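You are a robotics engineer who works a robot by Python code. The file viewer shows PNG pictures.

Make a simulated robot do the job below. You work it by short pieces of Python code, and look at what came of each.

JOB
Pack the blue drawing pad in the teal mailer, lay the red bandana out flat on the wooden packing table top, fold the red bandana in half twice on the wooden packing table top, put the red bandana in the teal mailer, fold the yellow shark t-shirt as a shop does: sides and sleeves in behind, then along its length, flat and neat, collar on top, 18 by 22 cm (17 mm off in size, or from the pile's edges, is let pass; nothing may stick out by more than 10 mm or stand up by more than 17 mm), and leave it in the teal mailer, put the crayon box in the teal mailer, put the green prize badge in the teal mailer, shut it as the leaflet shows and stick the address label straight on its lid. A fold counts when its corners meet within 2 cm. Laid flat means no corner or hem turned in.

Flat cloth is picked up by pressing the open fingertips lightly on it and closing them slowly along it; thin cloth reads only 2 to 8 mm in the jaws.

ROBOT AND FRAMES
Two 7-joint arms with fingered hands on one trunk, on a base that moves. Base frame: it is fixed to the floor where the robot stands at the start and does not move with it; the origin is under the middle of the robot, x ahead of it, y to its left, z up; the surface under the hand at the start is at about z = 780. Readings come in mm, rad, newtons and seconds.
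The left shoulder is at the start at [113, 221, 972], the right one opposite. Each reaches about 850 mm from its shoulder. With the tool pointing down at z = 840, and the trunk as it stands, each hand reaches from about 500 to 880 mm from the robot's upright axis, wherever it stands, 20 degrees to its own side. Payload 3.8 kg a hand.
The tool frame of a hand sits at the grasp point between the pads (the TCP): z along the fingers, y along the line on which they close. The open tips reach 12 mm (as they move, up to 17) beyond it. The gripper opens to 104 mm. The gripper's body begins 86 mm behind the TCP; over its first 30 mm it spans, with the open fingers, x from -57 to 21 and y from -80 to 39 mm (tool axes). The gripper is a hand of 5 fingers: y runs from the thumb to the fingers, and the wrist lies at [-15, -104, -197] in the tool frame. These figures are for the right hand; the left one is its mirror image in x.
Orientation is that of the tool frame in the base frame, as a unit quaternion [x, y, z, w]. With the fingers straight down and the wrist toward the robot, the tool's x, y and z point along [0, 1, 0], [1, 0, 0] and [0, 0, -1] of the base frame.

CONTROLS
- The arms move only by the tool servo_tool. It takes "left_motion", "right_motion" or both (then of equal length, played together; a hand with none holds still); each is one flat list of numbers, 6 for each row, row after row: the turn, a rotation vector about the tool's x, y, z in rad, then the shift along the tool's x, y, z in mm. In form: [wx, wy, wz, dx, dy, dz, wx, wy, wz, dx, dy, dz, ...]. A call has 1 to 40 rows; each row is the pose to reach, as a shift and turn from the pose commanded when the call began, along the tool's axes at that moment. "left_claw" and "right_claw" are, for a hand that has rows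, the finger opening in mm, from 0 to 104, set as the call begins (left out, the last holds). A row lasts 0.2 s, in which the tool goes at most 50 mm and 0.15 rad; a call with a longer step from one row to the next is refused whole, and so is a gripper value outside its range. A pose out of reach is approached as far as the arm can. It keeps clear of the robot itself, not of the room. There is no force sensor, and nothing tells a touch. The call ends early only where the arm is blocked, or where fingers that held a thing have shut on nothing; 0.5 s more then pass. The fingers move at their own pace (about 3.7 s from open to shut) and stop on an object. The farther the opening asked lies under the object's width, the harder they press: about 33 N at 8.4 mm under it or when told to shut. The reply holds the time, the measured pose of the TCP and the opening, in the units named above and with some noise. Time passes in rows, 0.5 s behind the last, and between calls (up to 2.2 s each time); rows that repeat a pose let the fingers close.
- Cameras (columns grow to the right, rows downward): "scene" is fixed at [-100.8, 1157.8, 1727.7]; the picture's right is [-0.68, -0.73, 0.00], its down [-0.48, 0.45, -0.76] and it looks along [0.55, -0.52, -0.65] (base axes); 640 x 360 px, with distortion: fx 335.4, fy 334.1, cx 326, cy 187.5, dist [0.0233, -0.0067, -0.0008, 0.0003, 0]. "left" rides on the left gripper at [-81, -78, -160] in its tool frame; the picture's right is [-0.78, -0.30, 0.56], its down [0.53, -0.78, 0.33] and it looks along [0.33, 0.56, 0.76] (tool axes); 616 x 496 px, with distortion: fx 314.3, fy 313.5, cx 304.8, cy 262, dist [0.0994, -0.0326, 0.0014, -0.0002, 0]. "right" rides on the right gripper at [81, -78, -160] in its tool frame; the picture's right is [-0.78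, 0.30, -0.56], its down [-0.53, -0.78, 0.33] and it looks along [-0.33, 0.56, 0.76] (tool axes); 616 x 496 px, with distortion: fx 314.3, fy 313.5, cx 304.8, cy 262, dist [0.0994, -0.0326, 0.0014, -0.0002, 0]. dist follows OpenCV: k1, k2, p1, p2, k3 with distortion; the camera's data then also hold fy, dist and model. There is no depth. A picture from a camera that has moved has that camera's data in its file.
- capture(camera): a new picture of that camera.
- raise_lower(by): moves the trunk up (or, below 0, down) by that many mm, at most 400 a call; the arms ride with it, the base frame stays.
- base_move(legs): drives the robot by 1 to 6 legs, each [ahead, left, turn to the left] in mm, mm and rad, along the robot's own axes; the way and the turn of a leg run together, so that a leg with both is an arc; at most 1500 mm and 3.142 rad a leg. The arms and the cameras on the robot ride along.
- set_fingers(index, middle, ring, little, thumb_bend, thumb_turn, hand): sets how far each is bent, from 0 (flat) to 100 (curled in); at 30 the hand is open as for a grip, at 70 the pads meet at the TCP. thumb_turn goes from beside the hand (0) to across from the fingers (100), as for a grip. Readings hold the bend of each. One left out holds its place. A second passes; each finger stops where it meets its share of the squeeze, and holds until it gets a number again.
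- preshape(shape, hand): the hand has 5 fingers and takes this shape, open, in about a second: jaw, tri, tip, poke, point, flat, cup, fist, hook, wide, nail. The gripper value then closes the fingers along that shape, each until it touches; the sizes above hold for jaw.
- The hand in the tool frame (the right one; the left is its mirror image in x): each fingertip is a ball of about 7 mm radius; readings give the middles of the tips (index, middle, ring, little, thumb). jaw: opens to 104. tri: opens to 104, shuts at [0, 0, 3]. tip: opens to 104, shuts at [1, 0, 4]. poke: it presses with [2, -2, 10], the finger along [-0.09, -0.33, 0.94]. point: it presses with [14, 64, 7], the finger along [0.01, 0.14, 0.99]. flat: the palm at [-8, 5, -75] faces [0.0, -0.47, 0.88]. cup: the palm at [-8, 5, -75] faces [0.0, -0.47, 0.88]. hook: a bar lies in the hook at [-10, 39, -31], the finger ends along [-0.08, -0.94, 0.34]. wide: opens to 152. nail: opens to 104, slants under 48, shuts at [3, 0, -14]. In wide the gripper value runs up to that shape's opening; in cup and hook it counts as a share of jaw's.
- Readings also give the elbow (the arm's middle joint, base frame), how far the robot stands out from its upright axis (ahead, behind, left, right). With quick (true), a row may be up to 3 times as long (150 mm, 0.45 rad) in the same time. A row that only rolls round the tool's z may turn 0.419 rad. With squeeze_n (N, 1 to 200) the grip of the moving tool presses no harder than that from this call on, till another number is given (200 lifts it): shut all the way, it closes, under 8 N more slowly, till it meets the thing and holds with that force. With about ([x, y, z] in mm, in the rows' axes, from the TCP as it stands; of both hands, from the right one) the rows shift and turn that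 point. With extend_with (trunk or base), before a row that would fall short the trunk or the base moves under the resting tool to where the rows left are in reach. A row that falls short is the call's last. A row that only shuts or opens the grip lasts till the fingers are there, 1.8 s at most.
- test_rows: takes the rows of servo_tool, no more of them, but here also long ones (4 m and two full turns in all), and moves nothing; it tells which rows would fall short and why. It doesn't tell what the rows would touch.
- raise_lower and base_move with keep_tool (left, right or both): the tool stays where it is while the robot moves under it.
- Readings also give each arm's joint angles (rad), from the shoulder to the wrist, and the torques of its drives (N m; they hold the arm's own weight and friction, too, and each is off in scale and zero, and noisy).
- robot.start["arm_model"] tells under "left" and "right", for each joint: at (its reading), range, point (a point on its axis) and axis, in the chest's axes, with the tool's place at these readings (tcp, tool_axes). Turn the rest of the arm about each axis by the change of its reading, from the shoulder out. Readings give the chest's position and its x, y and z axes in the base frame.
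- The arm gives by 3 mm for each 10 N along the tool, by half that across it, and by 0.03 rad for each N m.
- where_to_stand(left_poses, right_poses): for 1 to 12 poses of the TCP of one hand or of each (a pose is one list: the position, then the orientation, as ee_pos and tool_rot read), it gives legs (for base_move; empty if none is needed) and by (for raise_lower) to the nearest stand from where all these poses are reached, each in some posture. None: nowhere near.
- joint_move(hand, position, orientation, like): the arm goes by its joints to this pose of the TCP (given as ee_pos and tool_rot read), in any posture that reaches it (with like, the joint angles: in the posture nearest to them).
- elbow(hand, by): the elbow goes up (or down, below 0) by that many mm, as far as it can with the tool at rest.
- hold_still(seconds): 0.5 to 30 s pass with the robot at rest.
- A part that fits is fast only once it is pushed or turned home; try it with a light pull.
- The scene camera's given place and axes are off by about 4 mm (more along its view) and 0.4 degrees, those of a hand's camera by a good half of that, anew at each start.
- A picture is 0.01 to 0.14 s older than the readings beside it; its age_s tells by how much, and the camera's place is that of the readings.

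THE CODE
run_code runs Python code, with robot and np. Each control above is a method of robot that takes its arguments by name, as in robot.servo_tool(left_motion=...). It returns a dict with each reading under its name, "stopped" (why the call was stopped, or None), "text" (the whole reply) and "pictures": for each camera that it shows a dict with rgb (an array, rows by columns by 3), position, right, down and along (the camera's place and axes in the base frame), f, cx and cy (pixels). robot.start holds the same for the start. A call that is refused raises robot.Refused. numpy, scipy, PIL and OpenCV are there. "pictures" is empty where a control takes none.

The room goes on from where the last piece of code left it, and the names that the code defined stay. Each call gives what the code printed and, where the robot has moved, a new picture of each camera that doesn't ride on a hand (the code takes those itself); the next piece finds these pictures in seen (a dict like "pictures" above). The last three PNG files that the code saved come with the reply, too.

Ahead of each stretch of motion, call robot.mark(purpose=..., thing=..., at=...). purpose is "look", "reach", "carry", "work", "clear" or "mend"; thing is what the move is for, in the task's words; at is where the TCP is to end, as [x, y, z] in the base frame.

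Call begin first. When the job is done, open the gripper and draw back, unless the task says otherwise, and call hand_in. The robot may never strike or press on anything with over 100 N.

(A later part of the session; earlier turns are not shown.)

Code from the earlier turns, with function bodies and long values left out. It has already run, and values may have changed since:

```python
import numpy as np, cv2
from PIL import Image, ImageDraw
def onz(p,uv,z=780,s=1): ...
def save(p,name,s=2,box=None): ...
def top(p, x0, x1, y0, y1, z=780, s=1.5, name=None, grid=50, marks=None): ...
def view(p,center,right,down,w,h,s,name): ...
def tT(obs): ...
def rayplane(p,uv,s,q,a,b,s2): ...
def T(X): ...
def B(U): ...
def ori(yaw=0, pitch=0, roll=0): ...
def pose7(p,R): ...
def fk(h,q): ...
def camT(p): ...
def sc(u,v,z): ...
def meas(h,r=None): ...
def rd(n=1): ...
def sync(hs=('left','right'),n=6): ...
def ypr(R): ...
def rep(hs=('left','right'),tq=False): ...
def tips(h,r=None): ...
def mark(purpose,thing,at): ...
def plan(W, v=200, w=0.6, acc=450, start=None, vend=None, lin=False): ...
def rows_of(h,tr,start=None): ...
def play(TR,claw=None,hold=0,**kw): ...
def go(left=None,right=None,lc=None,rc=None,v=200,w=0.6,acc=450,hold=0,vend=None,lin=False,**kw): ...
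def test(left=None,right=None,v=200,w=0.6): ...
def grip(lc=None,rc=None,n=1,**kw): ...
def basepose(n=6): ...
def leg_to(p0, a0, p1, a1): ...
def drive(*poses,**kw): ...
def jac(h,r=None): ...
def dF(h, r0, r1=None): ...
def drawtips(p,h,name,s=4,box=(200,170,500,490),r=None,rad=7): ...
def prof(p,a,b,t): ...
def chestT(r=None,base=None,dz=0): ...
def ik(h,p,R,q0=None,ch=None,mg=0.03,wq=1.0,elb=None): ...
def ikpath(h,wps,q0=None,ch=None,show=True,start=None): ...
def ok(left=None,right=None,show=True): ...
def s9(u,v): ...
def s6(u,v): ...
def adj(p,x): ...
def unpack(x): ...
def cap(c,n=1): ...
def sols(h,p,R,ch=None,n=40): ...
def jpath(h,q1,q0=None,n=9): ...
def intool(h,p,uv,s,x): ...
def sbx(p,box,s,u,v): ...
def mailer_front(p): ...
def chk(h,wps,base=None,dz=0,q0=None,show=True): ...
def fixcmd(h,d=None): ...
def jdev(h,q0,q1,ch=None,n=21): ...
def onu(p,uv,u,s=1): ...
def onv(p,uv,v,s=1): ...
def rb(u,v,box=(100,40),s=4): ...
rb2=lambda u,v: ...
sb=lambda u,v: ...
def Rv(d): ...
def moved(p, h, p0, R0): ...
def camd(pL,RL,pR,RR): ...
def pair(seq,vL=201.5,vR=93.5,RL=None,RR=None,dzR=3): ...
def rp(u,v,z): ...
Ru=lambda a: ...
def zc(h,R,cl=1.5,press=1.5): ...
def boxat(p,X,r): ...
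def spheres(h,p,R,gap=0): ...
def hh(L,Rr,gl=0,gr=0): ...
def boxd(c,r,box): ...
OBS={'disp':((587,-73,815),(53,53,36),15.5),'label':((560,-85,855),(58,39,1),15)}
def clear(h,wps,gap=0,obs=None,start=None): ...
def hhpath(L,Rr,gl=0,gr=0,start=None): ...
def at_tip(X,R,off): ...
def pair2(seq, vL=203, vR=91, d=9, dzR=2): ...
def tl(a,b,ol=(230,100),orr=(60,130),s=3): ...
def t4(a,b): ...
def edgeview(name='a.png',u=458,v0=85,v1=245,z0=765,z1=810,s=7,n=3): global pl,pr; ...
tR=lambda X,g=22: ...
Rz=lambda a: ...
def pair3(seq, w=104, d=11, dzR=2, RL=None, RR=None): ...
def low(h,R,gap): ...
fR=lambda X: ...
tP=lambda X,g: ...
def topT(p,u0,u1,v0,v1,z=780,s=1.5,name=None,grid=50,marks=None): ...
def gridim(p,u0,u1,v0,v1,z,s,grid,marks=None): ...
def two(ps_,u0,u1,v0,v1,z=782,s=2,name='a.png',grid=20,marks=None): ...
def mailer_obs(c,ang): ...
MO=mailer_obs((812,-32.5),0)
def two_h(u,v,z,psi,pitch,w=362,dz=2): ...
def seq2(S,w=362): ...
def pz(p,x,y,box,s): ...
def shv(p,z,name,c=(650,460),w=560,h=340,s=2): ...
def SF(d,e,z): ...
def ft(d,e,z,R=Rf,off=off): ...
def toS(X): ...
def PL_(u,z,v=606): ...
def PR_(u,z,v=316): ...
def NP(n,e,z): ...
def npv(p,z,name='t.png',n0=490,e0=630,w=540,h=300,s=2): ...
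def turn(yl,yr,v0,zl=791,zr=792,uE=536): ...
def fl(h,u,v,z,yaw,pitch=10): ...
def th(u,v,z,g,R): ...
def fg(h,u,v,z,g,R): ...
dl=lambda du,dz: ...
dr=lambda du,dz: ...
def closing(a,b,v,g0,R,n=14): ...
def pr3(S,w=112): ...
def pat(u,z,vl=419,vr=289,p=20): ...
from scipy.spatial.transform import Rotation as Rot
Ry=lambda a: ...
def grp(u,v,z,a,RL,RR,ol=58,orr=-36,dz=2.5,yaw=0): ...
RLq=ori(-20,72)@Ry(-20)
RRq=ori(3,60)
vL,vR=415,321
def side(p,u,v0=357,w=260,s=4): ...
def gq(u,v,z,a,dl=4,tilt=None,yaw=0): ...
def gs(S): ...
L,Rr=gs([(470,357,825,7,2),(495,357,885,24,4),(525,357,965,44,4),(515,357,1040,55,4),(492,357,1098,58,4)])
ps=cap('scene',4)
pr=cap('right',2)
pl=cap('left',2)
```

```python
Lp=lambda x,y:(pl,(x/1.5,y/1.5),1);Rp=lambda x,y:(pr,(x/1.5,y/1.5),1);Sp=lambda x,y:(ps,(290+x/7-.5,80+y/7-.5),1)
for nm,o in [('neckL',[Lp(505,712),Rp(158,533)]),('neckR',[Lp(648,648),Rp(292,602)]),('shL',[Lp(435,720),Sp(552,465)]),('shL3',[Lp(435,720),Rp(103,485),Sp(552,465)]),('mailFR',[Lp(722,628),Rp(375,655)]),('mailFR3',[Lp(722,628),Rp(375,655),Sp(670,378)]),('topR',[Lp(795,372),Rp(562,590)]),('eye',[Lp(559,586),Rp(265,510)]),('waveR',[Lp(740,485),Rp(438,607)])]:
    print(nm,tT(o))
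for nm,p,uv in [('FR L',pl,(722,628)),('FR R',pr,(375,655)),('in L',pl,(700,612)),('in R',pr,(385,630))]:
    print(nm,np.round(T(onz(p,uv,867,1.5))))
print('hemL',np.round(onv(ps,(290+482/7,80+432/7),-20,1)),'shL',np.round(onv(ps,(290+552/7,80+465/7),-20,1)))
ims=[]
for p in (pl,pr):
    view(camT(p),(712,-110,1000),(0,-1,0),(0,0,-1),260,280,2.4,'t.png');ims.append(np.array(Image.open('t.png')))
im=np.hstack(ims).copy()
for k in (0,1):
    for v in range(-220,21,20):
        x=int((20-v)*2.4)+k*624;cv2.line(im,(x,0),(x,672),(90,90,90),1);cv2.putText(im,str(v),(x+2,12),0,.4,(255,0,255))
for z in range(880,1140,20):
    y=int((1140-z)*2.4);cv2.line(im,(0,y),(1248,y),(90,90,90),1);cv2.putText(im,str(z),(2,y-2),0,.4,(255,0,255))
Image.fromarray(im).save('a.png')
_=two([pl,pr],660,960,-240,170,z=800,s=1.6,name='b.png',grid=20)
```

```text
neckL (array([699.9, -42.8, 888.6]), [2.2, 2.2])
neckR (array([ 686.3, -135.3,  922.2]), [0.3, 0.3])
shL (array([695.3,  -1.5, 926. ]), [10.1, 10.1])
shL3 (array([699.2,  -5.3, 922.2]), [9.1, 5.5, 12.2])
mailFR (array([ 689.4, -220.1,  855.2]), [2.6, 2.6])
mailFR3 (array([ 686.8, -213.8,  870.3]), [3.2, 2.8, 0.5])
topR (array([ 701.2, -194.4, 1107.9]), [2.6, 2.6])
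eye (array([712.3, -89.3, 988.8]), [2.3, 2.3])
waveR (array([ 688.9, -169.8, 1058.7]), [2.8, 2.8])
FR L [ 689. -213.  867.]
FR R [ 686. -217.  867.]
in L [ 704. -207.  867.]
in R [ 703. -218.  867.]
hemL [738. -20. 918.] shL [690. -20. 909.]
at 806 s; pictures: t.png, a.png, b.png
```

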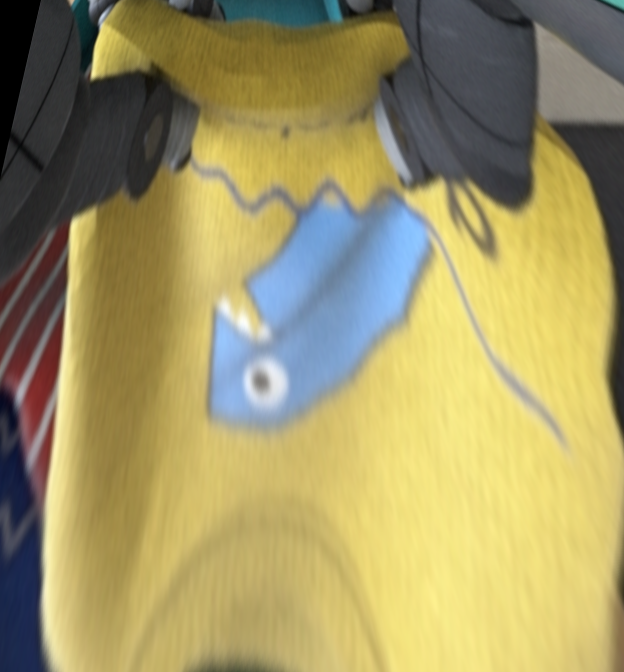

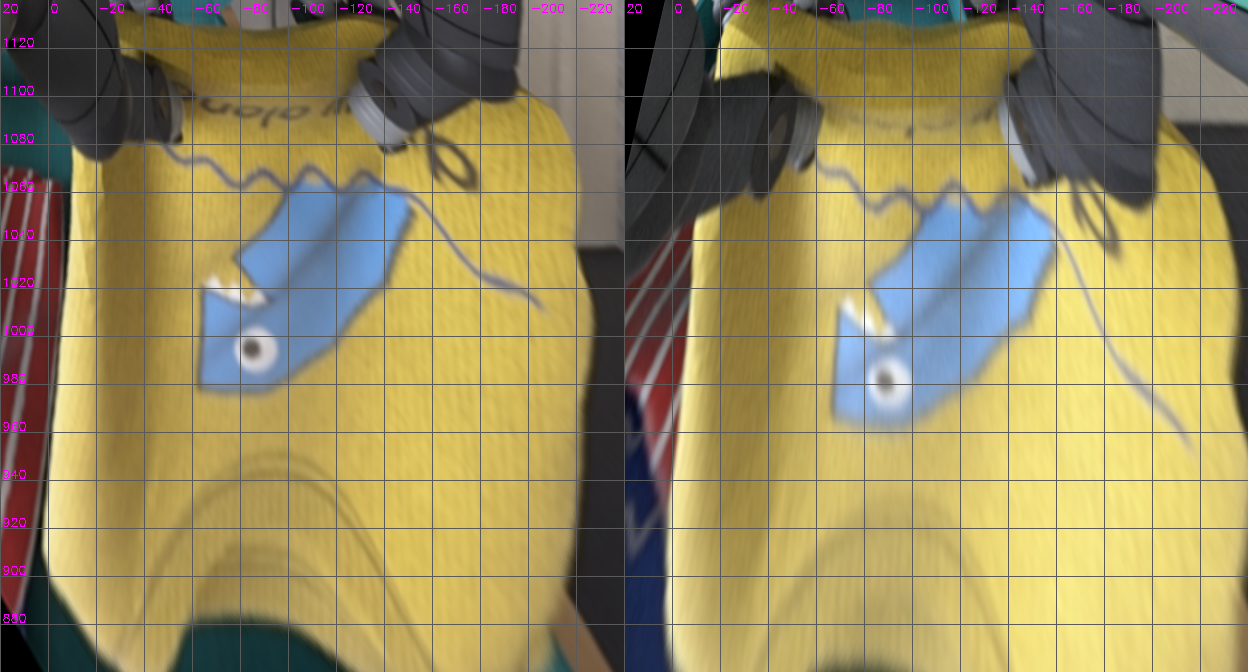

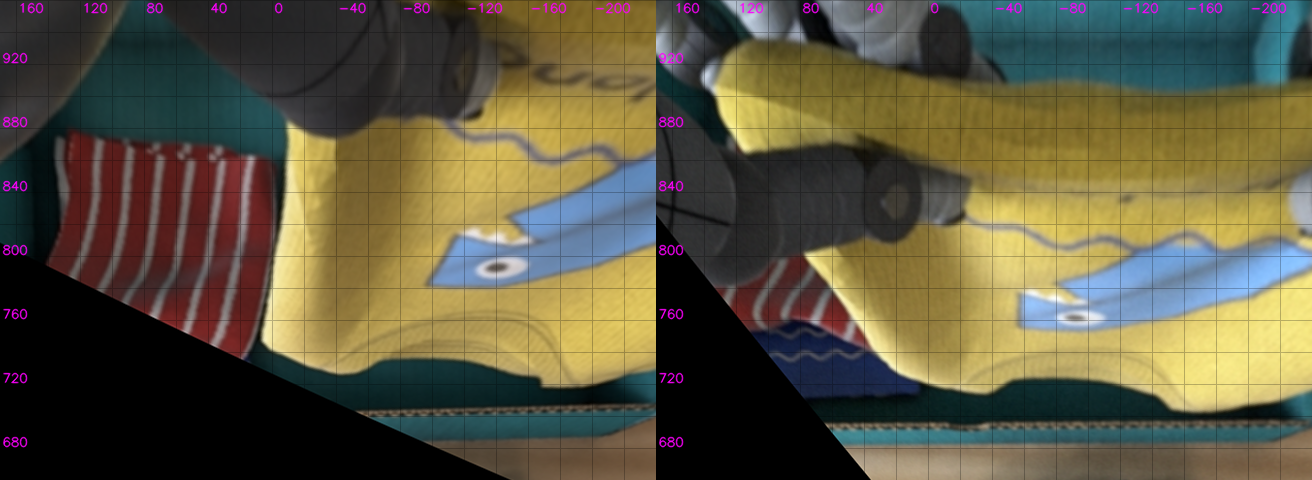

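```python
VC=-108
L,Rr=gs([(733,VC,1060,58,0.5),(735,VC,1005,60,0),(750,VC,982,62,0),(785,VC,950,62,0)])
L2,R2=gs([(830,VC,903,60,0),(868,VC,862,55,0),(886,VC,838,50,0),(893,VC,824,48,0)])
print(ok(L+L2,Rr+R2),clear('right',Rr+R2,obs={**MO,**OBS}),clear('left',L+L2,obs={**MO,**OBS}))
go(L,Rr,v=80,acc=250);rep()
ps=cap('scene',4);pr=cap('right',1); pl=cap('left',1)
save(ps,'s.png',9,(300,100,400,200));save(pr,'r.png',1.5);save(pl,'l.png',1.5)
```

```text
True {'front': (100, 2), 'back': (14, 22), 'wl': (212, 0), 'wr': (12, 25), 'flapL': (250, 0), 'flapR': (30, 26), 'disp': (141, 2), 'label': (153, 2)} {'front': (37, 2), 'back': (7, 26), 'wl': (22, 2), 'wr': (142, 12), 'flapL': (101, 4), 'flapR': (163, 12), 'disp': (132, 2), 'label': (151, 0)}
t=808.9 stop=None base [ 108.2 -112.4] 0.2 chest z 986.7
  left [784.4 -48.7 950.3] err [-0.6  0.8  0.3] ypr [-14.5  13.9 -37.2] dR 0.3 gap 0.0 elbow [ 427.   315.3 1021. ]
  right [ 784.5 -143.3  952.5] err [-0.5  0.7  0. ] ypr [ 1.5 -1.9  2.6] dR 0.1 gap 0.0 elbow [ 494.3 -414.1 1042. ]
at 809 s; pictures: scene, s.png, r.png, l.png
```

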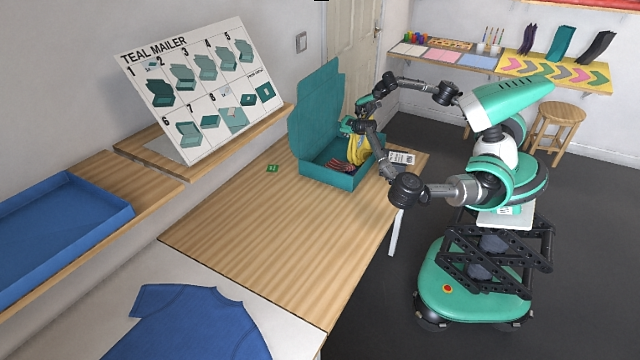

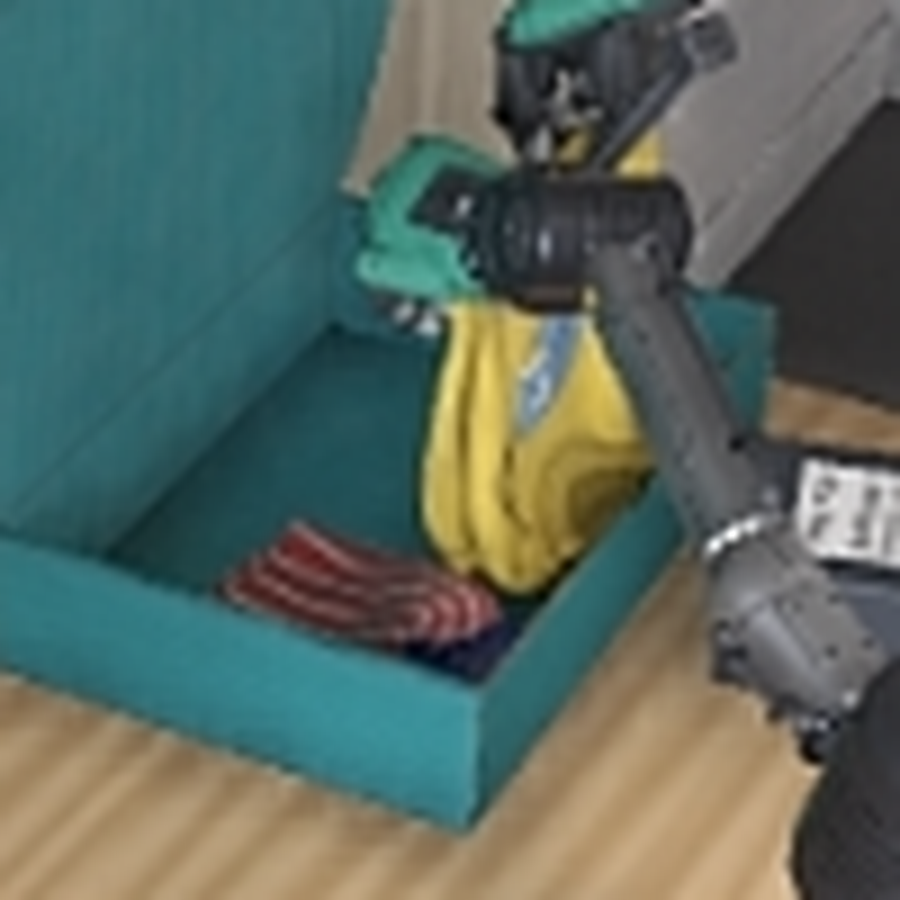

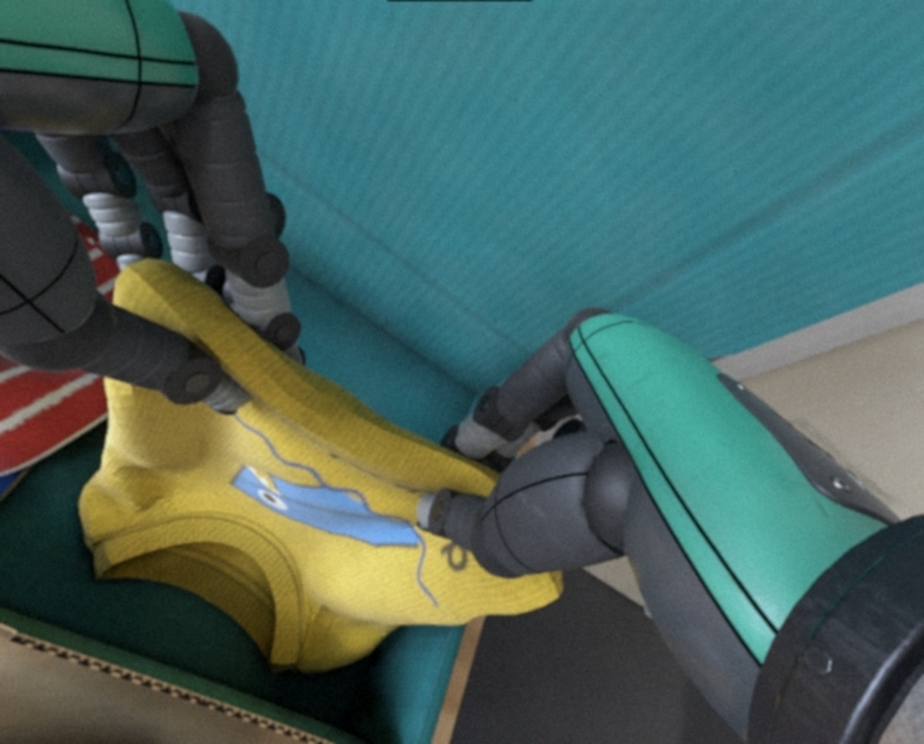

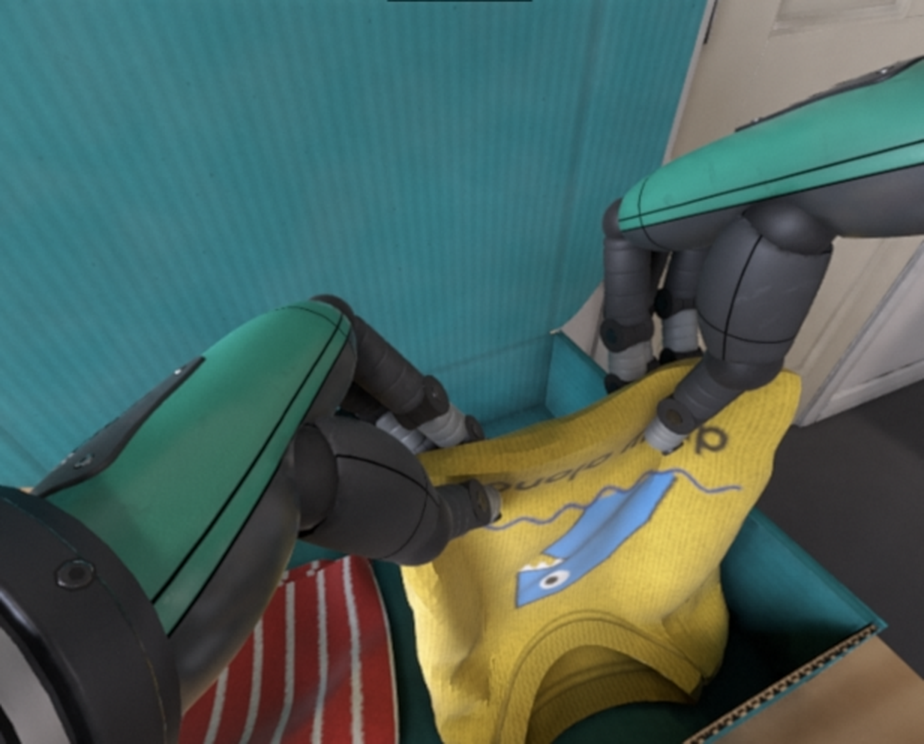

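```python
print(tT([(pl,(697/1.5,700/1.5),1),(pr,(275/1.5,668/1.5),1)]))
for z in (790,800,810):
    print(z,[np.round(T(onz(pr,uv,z,1.5))[:2]).tolist() for uv in [(97,577),(275,668),(80,500),(325,672),(390,628)]],[np.round(T(onz(pl,uv,z,1.5))[:2]).tolist() for uv in [(697,700),(728,640),(438,735),(398,720)]])
_=two([pl,pr],660,960,-240,60,z=795,s=2.2,name='b.png',grid=20)
```

```text
(array([ 704.5, -159.2,  770.6]), [1.2, 1.2])
790 [[712.0, -50.0], [704.0, -155.0], [740.0, -21.0], [711.0, -183.0], [746.0, -212.0]] [[704.0, -149.0], [721.0, -189.0], [746.0, -10.0], [761.0, 8.0]]
800 [[712.0, -51.0], [704.0, -152.0], [739.0, -22.0], [711.0, -180.0], [745.0, -207.0]] [[703.0, -145.0], [719.0, -183.0], [743.0, -10.0], [758.0, 7.0]]
810 [[712.0, -52.0], [704.0, -149.0], [738.0, -24.0], [711.0, -176.0], [744.0, -203.0]] [[702.0, -140.0], [718.0, -177.0], [741.0, -10.0], [755.0, 7.0]]
at 809 s; pictures: b.png
```

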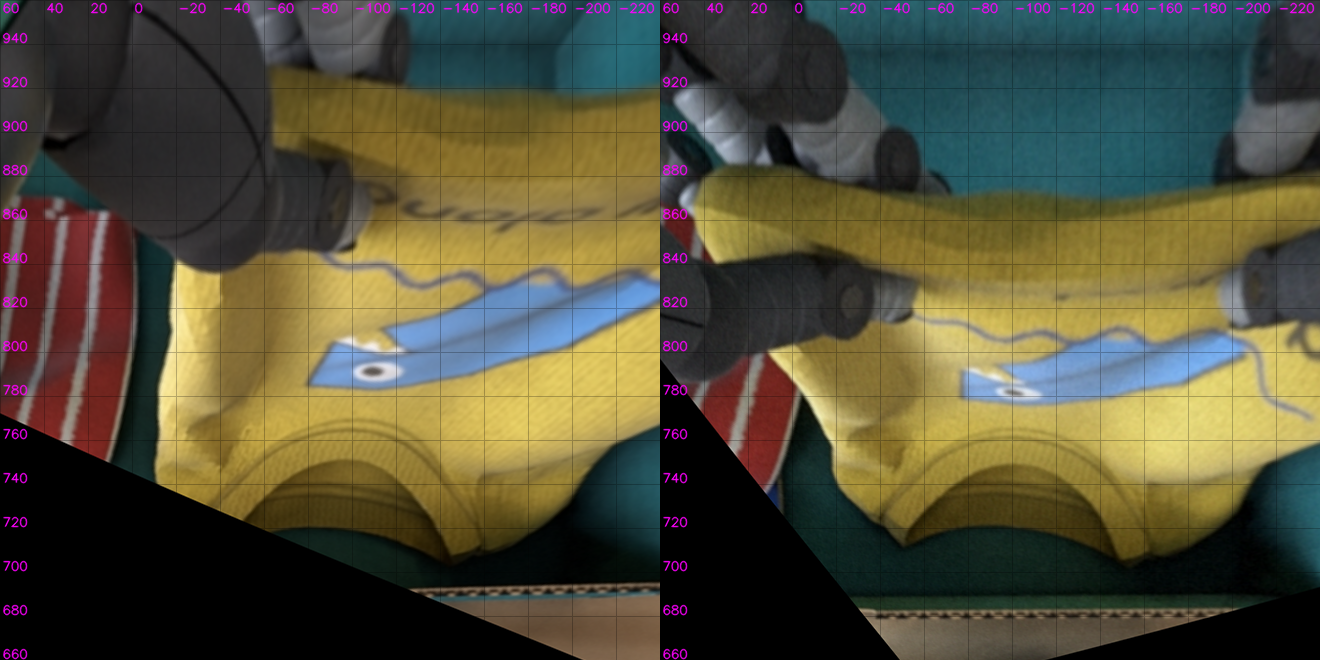

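```python
L,Rr=gs([(822,VC,903,60,0),(858,VC,862,56,0),(876,VC,838,52,0)])
print(ok(L,Rr),clear('right',Rr,obs={**MO,**OBS}),clear('left',L,obs={**MO,**OBS}))
go(L,Rr,v=70,acc=250);rep()
ps=cap('scene',4);pr=cap('right',2); pl=cap('left',2)
save(ps,'s.png',9,(300,100,400,200));save(pr,'r.png',1.5)
_=two([pl,pr],660,960,-240,60,z=800,s=2.2,name='b.png',grid=20)
```

```text
True {'front': (115, 9), 'back': (26, 26), 'wl': (222, 0), 'wr': (13, 25), 'flapL': (254, 0), 'flapR': (39, 26), 'disp': (155, 9), 'label': (168, 2)} {'front': (47, 2), 'back': (22, 26), 'wl': (41, 2), 'wr': (142, 12), 'flapL': (106, 4), 'flapR': (166, 12), 'disp': (136, 2), 'label': (159, 0)}
t=812.0 stop=None base [ 108.2 -112.4] 0.2 chest z 985.1
  left [875.5 -48.8 838.4] err [-0.5  0.7  0.4] ypr [-21.2  25.3 -34. ] dR 0.2 gap 0.0 elbow [464.9 275.7 961.8]
  right [ 875.5 -142.8  841.3] err [-0.5  1.2  0.8] ypr [1.8 8.1 2.4] dR 0.1 gap 0.0 elbow [ 508.4 -396.4  986.1]
at 814 s; pictures: scene, s.png, r.png, b.png
```

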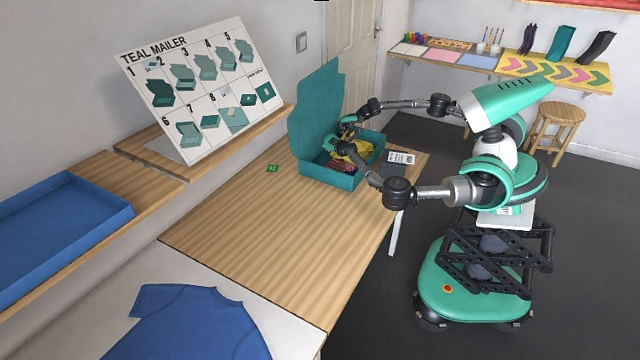

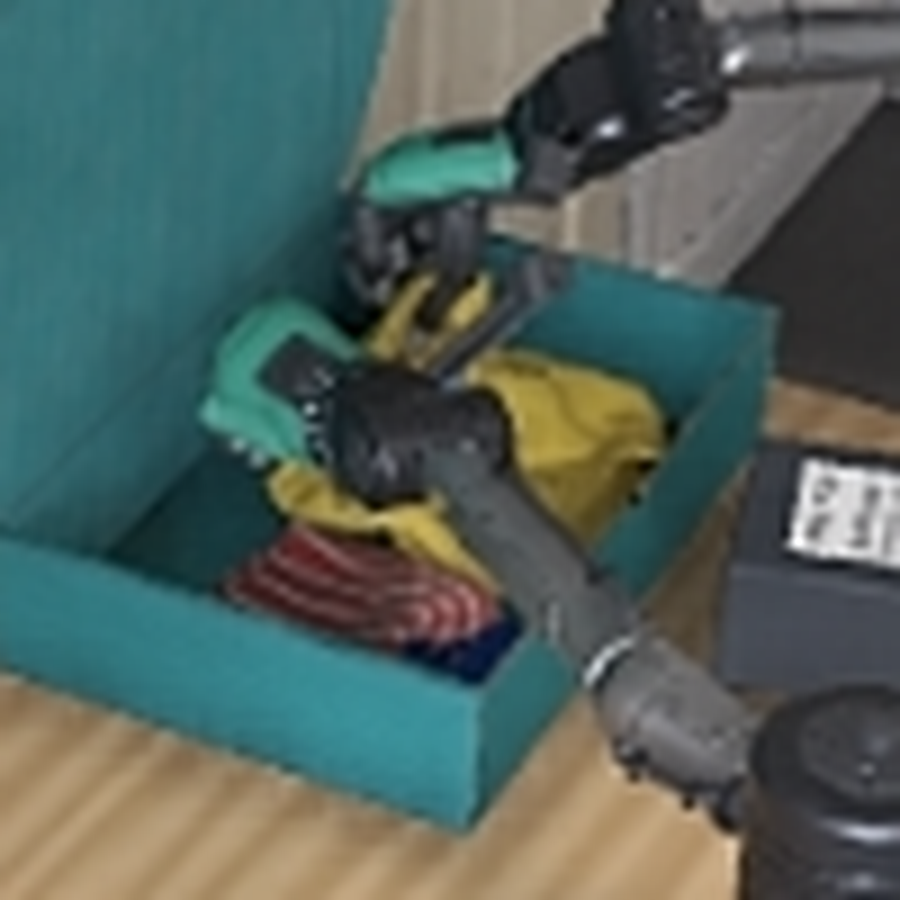

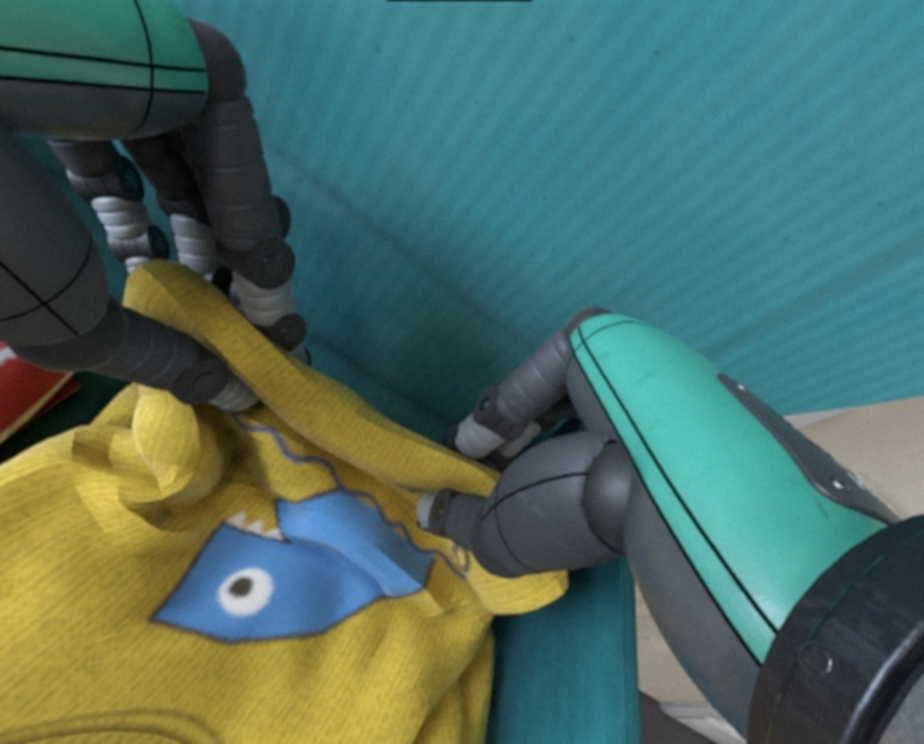

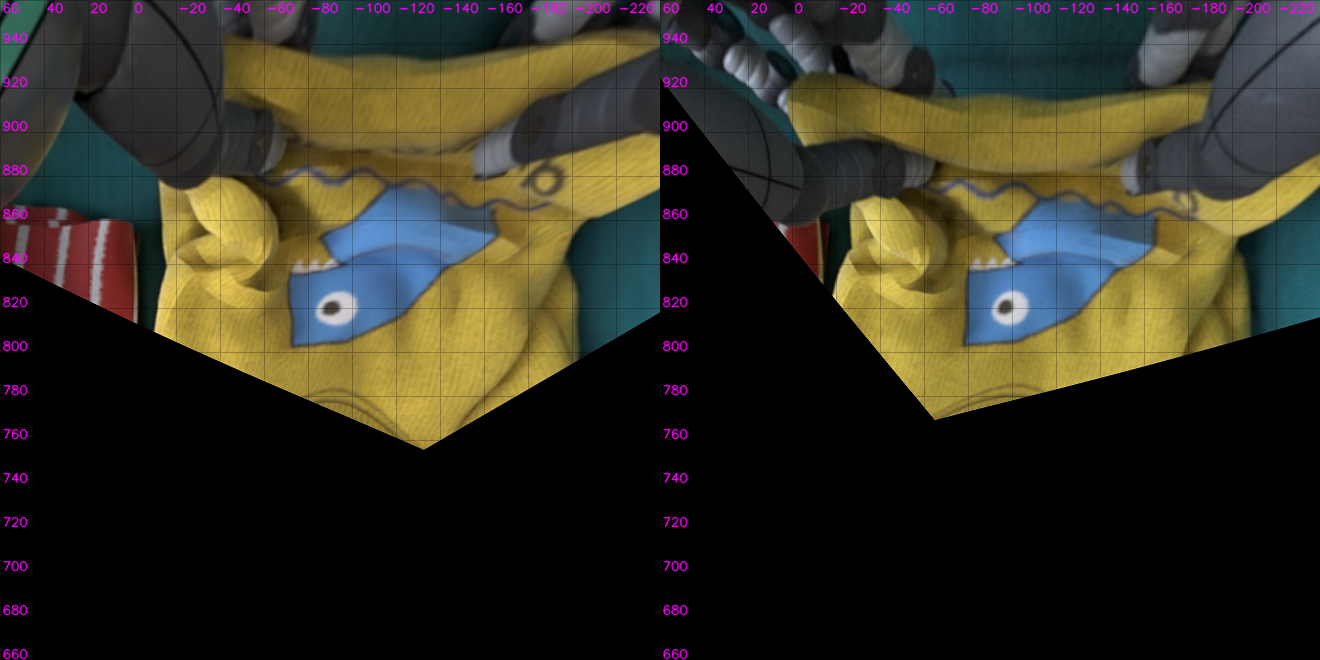

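```python
L,Rr=gs([(888,VC+1,832,50,0),(897,VC+2,823,47,0)])
print(ok(L,Rr),clear('right',Rr,obs={**MO,**OBS}),clear('left',L,obs={**MO,**OBS}))
go(L,Rr,v=40,acc=250);rep()
ps=cap('scene',4);pr=cap('right',2); pl=cap('left',2)
save(ps,'s.png',9,(300,100,400,200));save(pr,'r.png',1.5);save(pl,'l.png',1.5)
```

```text
True {'front': (98, 2), 'back': (11, 22), 'wl': (209, 0), 'wr': (12, 25), 'flapL': (248, 0), 'flapR': (30, 26), 'disp': (138, 2), 'label': (151, 2)} {'front': (37, 2), 'back': (4, 26), 'wl': (18, 2), 'wr': (143, 12), 'flapL': (98, 4), 'flapR': (164, 12), 'disp': (134, 0), 'label': (151, 0)}
t=815.6 stop=None base [ 108.2 -112.4] 0.2 chest z 985.7
  left [896.2 -46.9 822.9] err [-0.8  0.6 -0.1] ypr [-24.   30.7 -32.2] dR 0.4 gap 0.0 elbow [470.  265.7 947.9]
  right [ 896.9 -141.7  826.4] err [-0.1  0.3  0.9] ypr [ 2.1 12.9  2. ] dR 0.2 gap 0.0 elbow [ 510.4 -390.8  976.1]
at 816 s; pictures: scene, s.png, r.png, l.png
```

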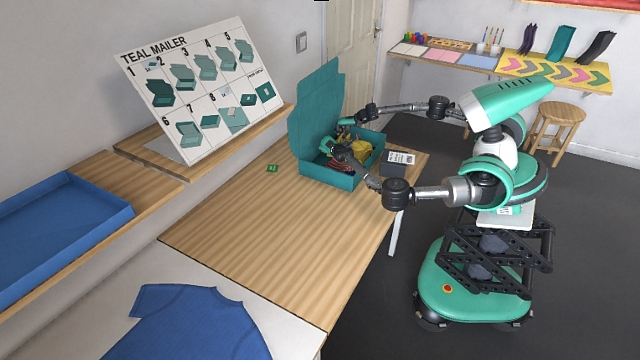

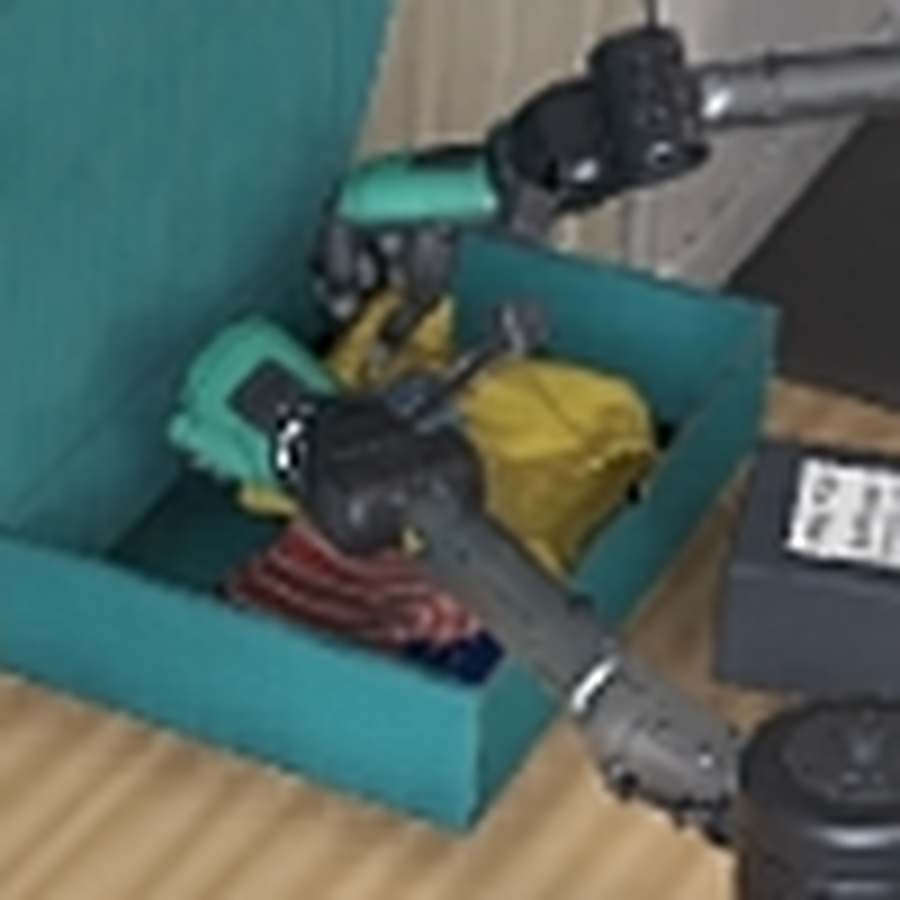

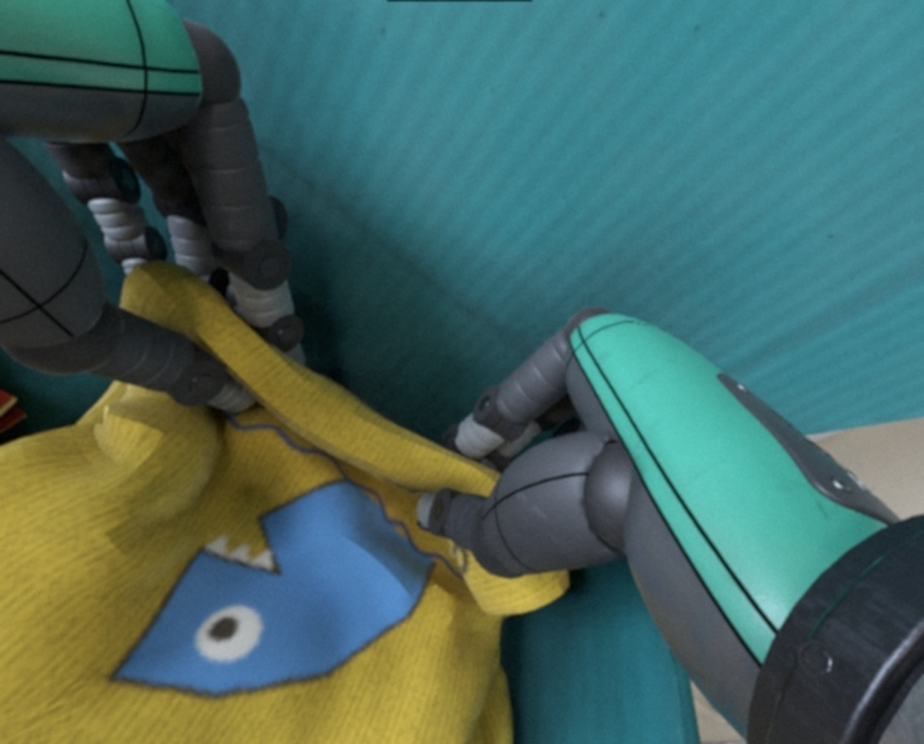

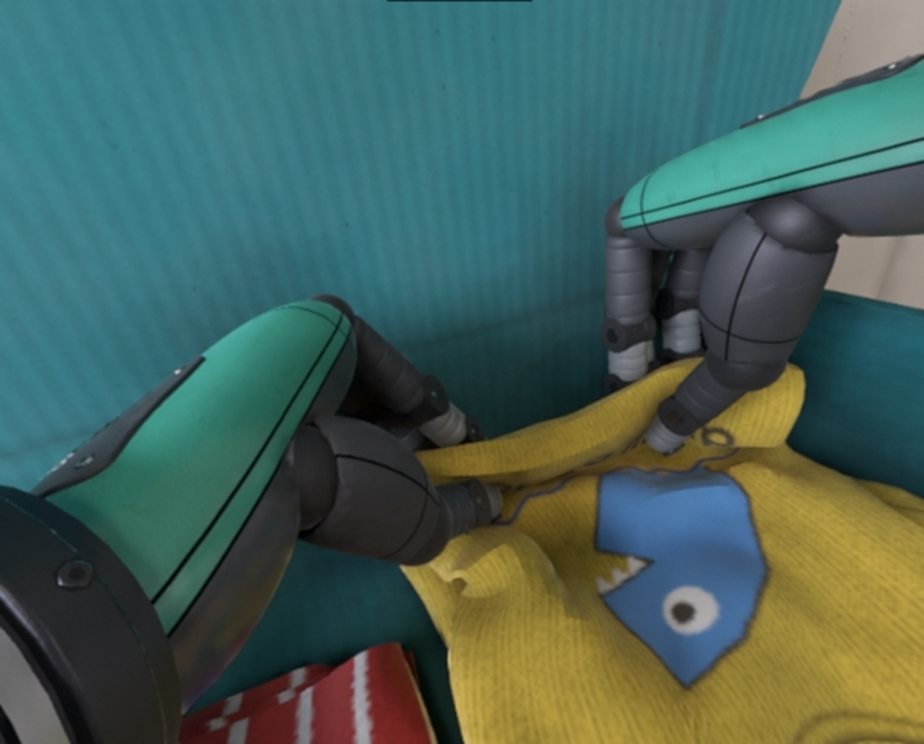

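```python
L,Rr=gs([(894,VC+2,824,46,0)])
L2,R2=gs([(895,VC+2,850,44,0),(880,VC+2,885,44,0),(845,VC,915,48,0)])
print(ok(L+L2,Rr+R2),clear('right',R2,gap=24,obs=MO,start={'right':Rr[0]}),clear('left',L2,gap=24,obs=MO,start={'left':L[0]}))
mark('clear','yellow shark t-shirt',L2[-1][0])
play({'left':L*3,'right':Rr*3},claw={'left':22,'right':22})
go(L2,R2,v=70);rep()
ps=cap('scene',4);pr=cap('right',2); pl=cap('left',2)
save(pr,'r.png',1.5);save(pl,'l.png',1.5)
_=two([ps,pl,pr],670,960,-230,30,z=802,s=1.9,name='b.png',grid=20)
```

```text
True {'front': (100, 2), 'back': (8, 22), 'wl': (212, 0), 'wr': (16, 24), 'flapL': (252, 0), 'flapR': (29, 26)} {'front': (37, 2), 'back': (2, 26), 'wl': (23, 2), 'wr': (143, 12), 'flapL': (99, 4), 'flapR': (157, 12)}
t=819.7 stop=None base [ 108.2 -112.4] 0.2 chest z 985.0
  left [844.  -49.5 915.4] err [-1.   0.   0.4] ypr [-23.9  30.  -32.4] dR 0.1 gap 22.7 elbow [444.6 301.3 989.1]
  right [ 844.7 -143.2  917.8] err [-0.3  0.8  0.3] ypr [ 2.  12.3  2.2] dR 0.3 gap 22.5 elbow [ 497.6 -420.2 1018.8]
at 820 s; pictures: scene, r.png, l.png, b.png
```

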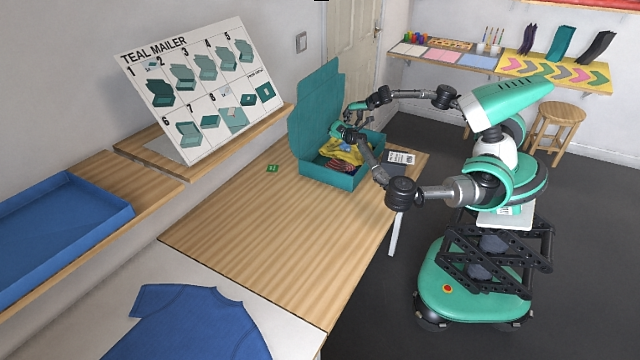

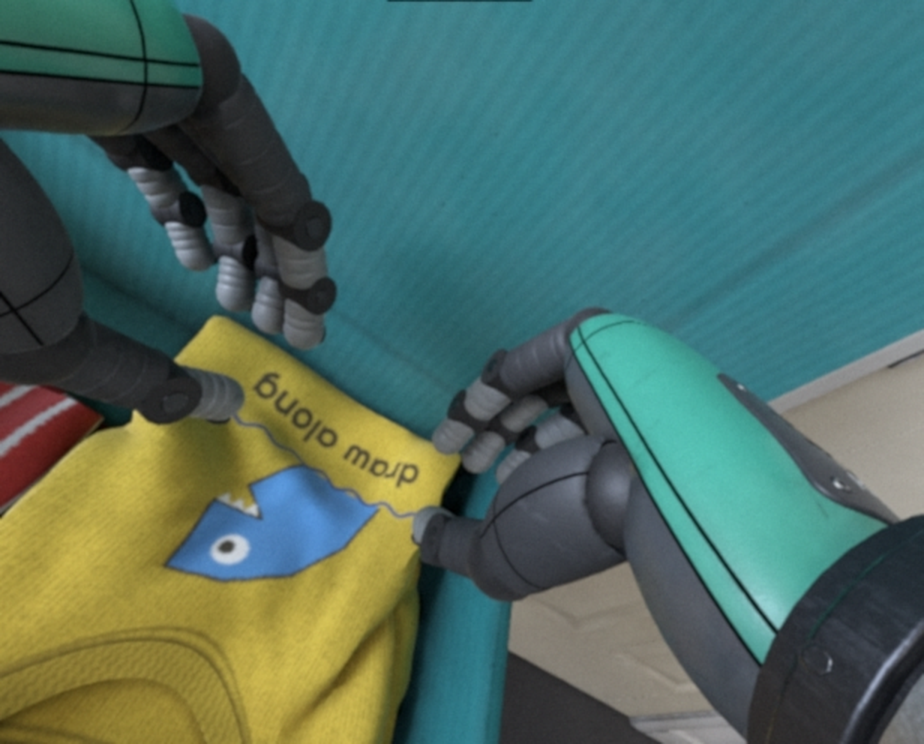

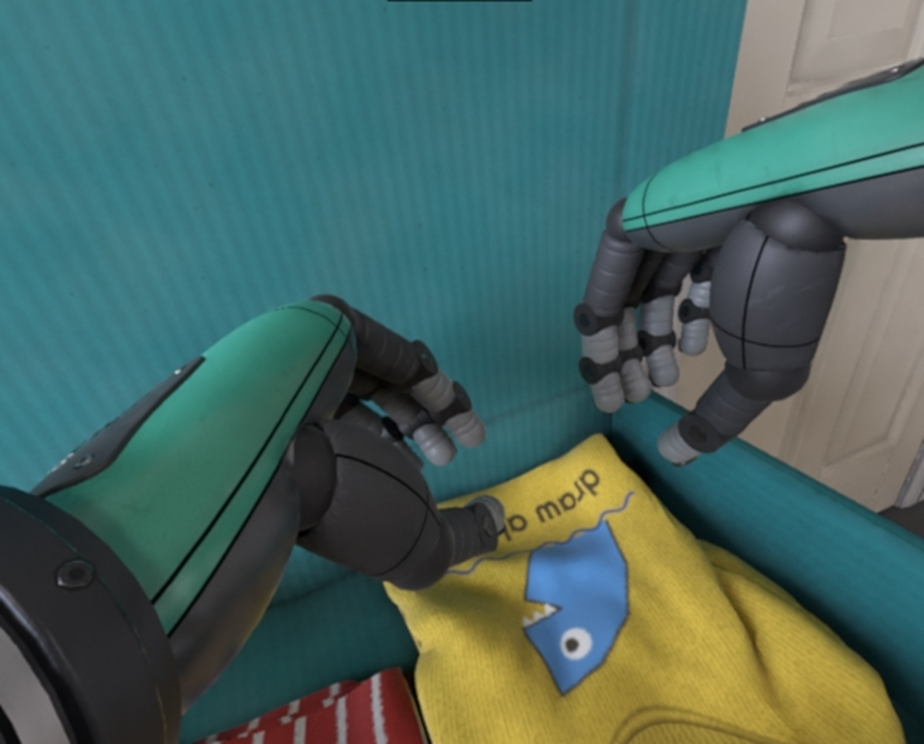

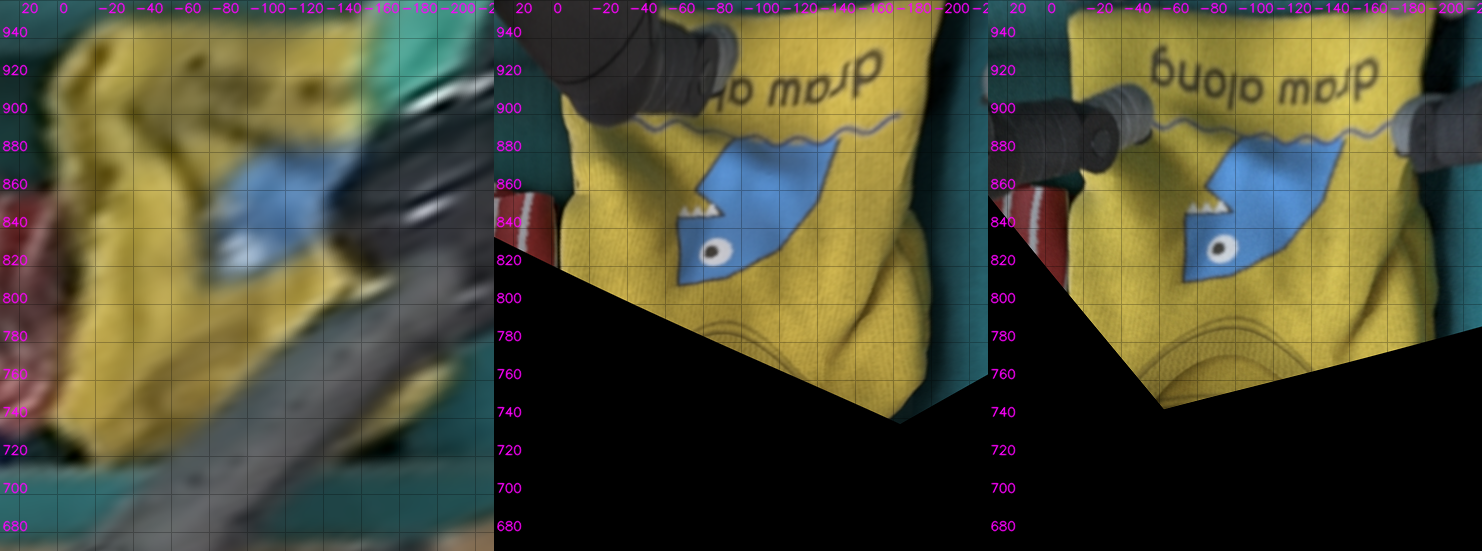

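```python
L=[((800,20,935),ori(-35,30,-15)),((745,95,940),ori(-50,28))]
Rr=[((822,-118,880),ori(2,5)),((803,-100,835),ori(2,0))]
R2=[((803,-100,804),ori(2,0))];R3=[((784,-100,804),ori(2,0))]
print(ok(L,Rr),hhpath(L,Rr,22,10),clear('right',Rr+R2+R3,gap=5,obs=MO),clear('left',L,gap=22,obs=MO))
mark('work','yellow shark t-shirt',R3[0][0])
go(L,Rr,rc=4,v=130)
go(right=R2,v=70);go(right=R3,v=40);rep()
go(right=[((784,-100,835),ori(2,2)),((775,-130,925),ori(2,10))],v=130)
ps=cap('scene',4);pr=cap('right',2); pl=cap('left',2)
save(pr,'r.png',1.5);save(pl,'l.png',1.5)
_=two([ps,pl,pr],670,960,-230,30,z=802,s=1.9,name='b.png',grid=20)
```

```text
True (28.6, (0, 0)) {'front': (34, 8), 'back': (64, 26), 'wl': (164, 0), 'wr': (47, 24), 'flapL': (253, 0), 'flapR': (74, 26)} {'front': (71, 9), 'back': (55, 26), 'wl': (63, 9), 'wr': (161, 12), 'flapL': (119, 27), 'flapR': (182, 12)}
t=824.1 stop=None base [ 108.2 -112.4] 0.2 chest z 986.0
  left [743.8  95.3 940.9] err [-1.2  0.3  0.9] ypr [-50.   28.2  -0.1] dR 0.3 gap 22.7 elbow [345.9 376.7 979.8]
  right [784.1 -99.6 803.9] err [ 0.1  0.4 -0.1] ypr [ 1.8  0.3 -0.2] dR 0.4 gap 4.1 elbow [ 508.  -398.3  981. ]
at 826 s; pictures: scene, r.png, l.png, b.png
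```

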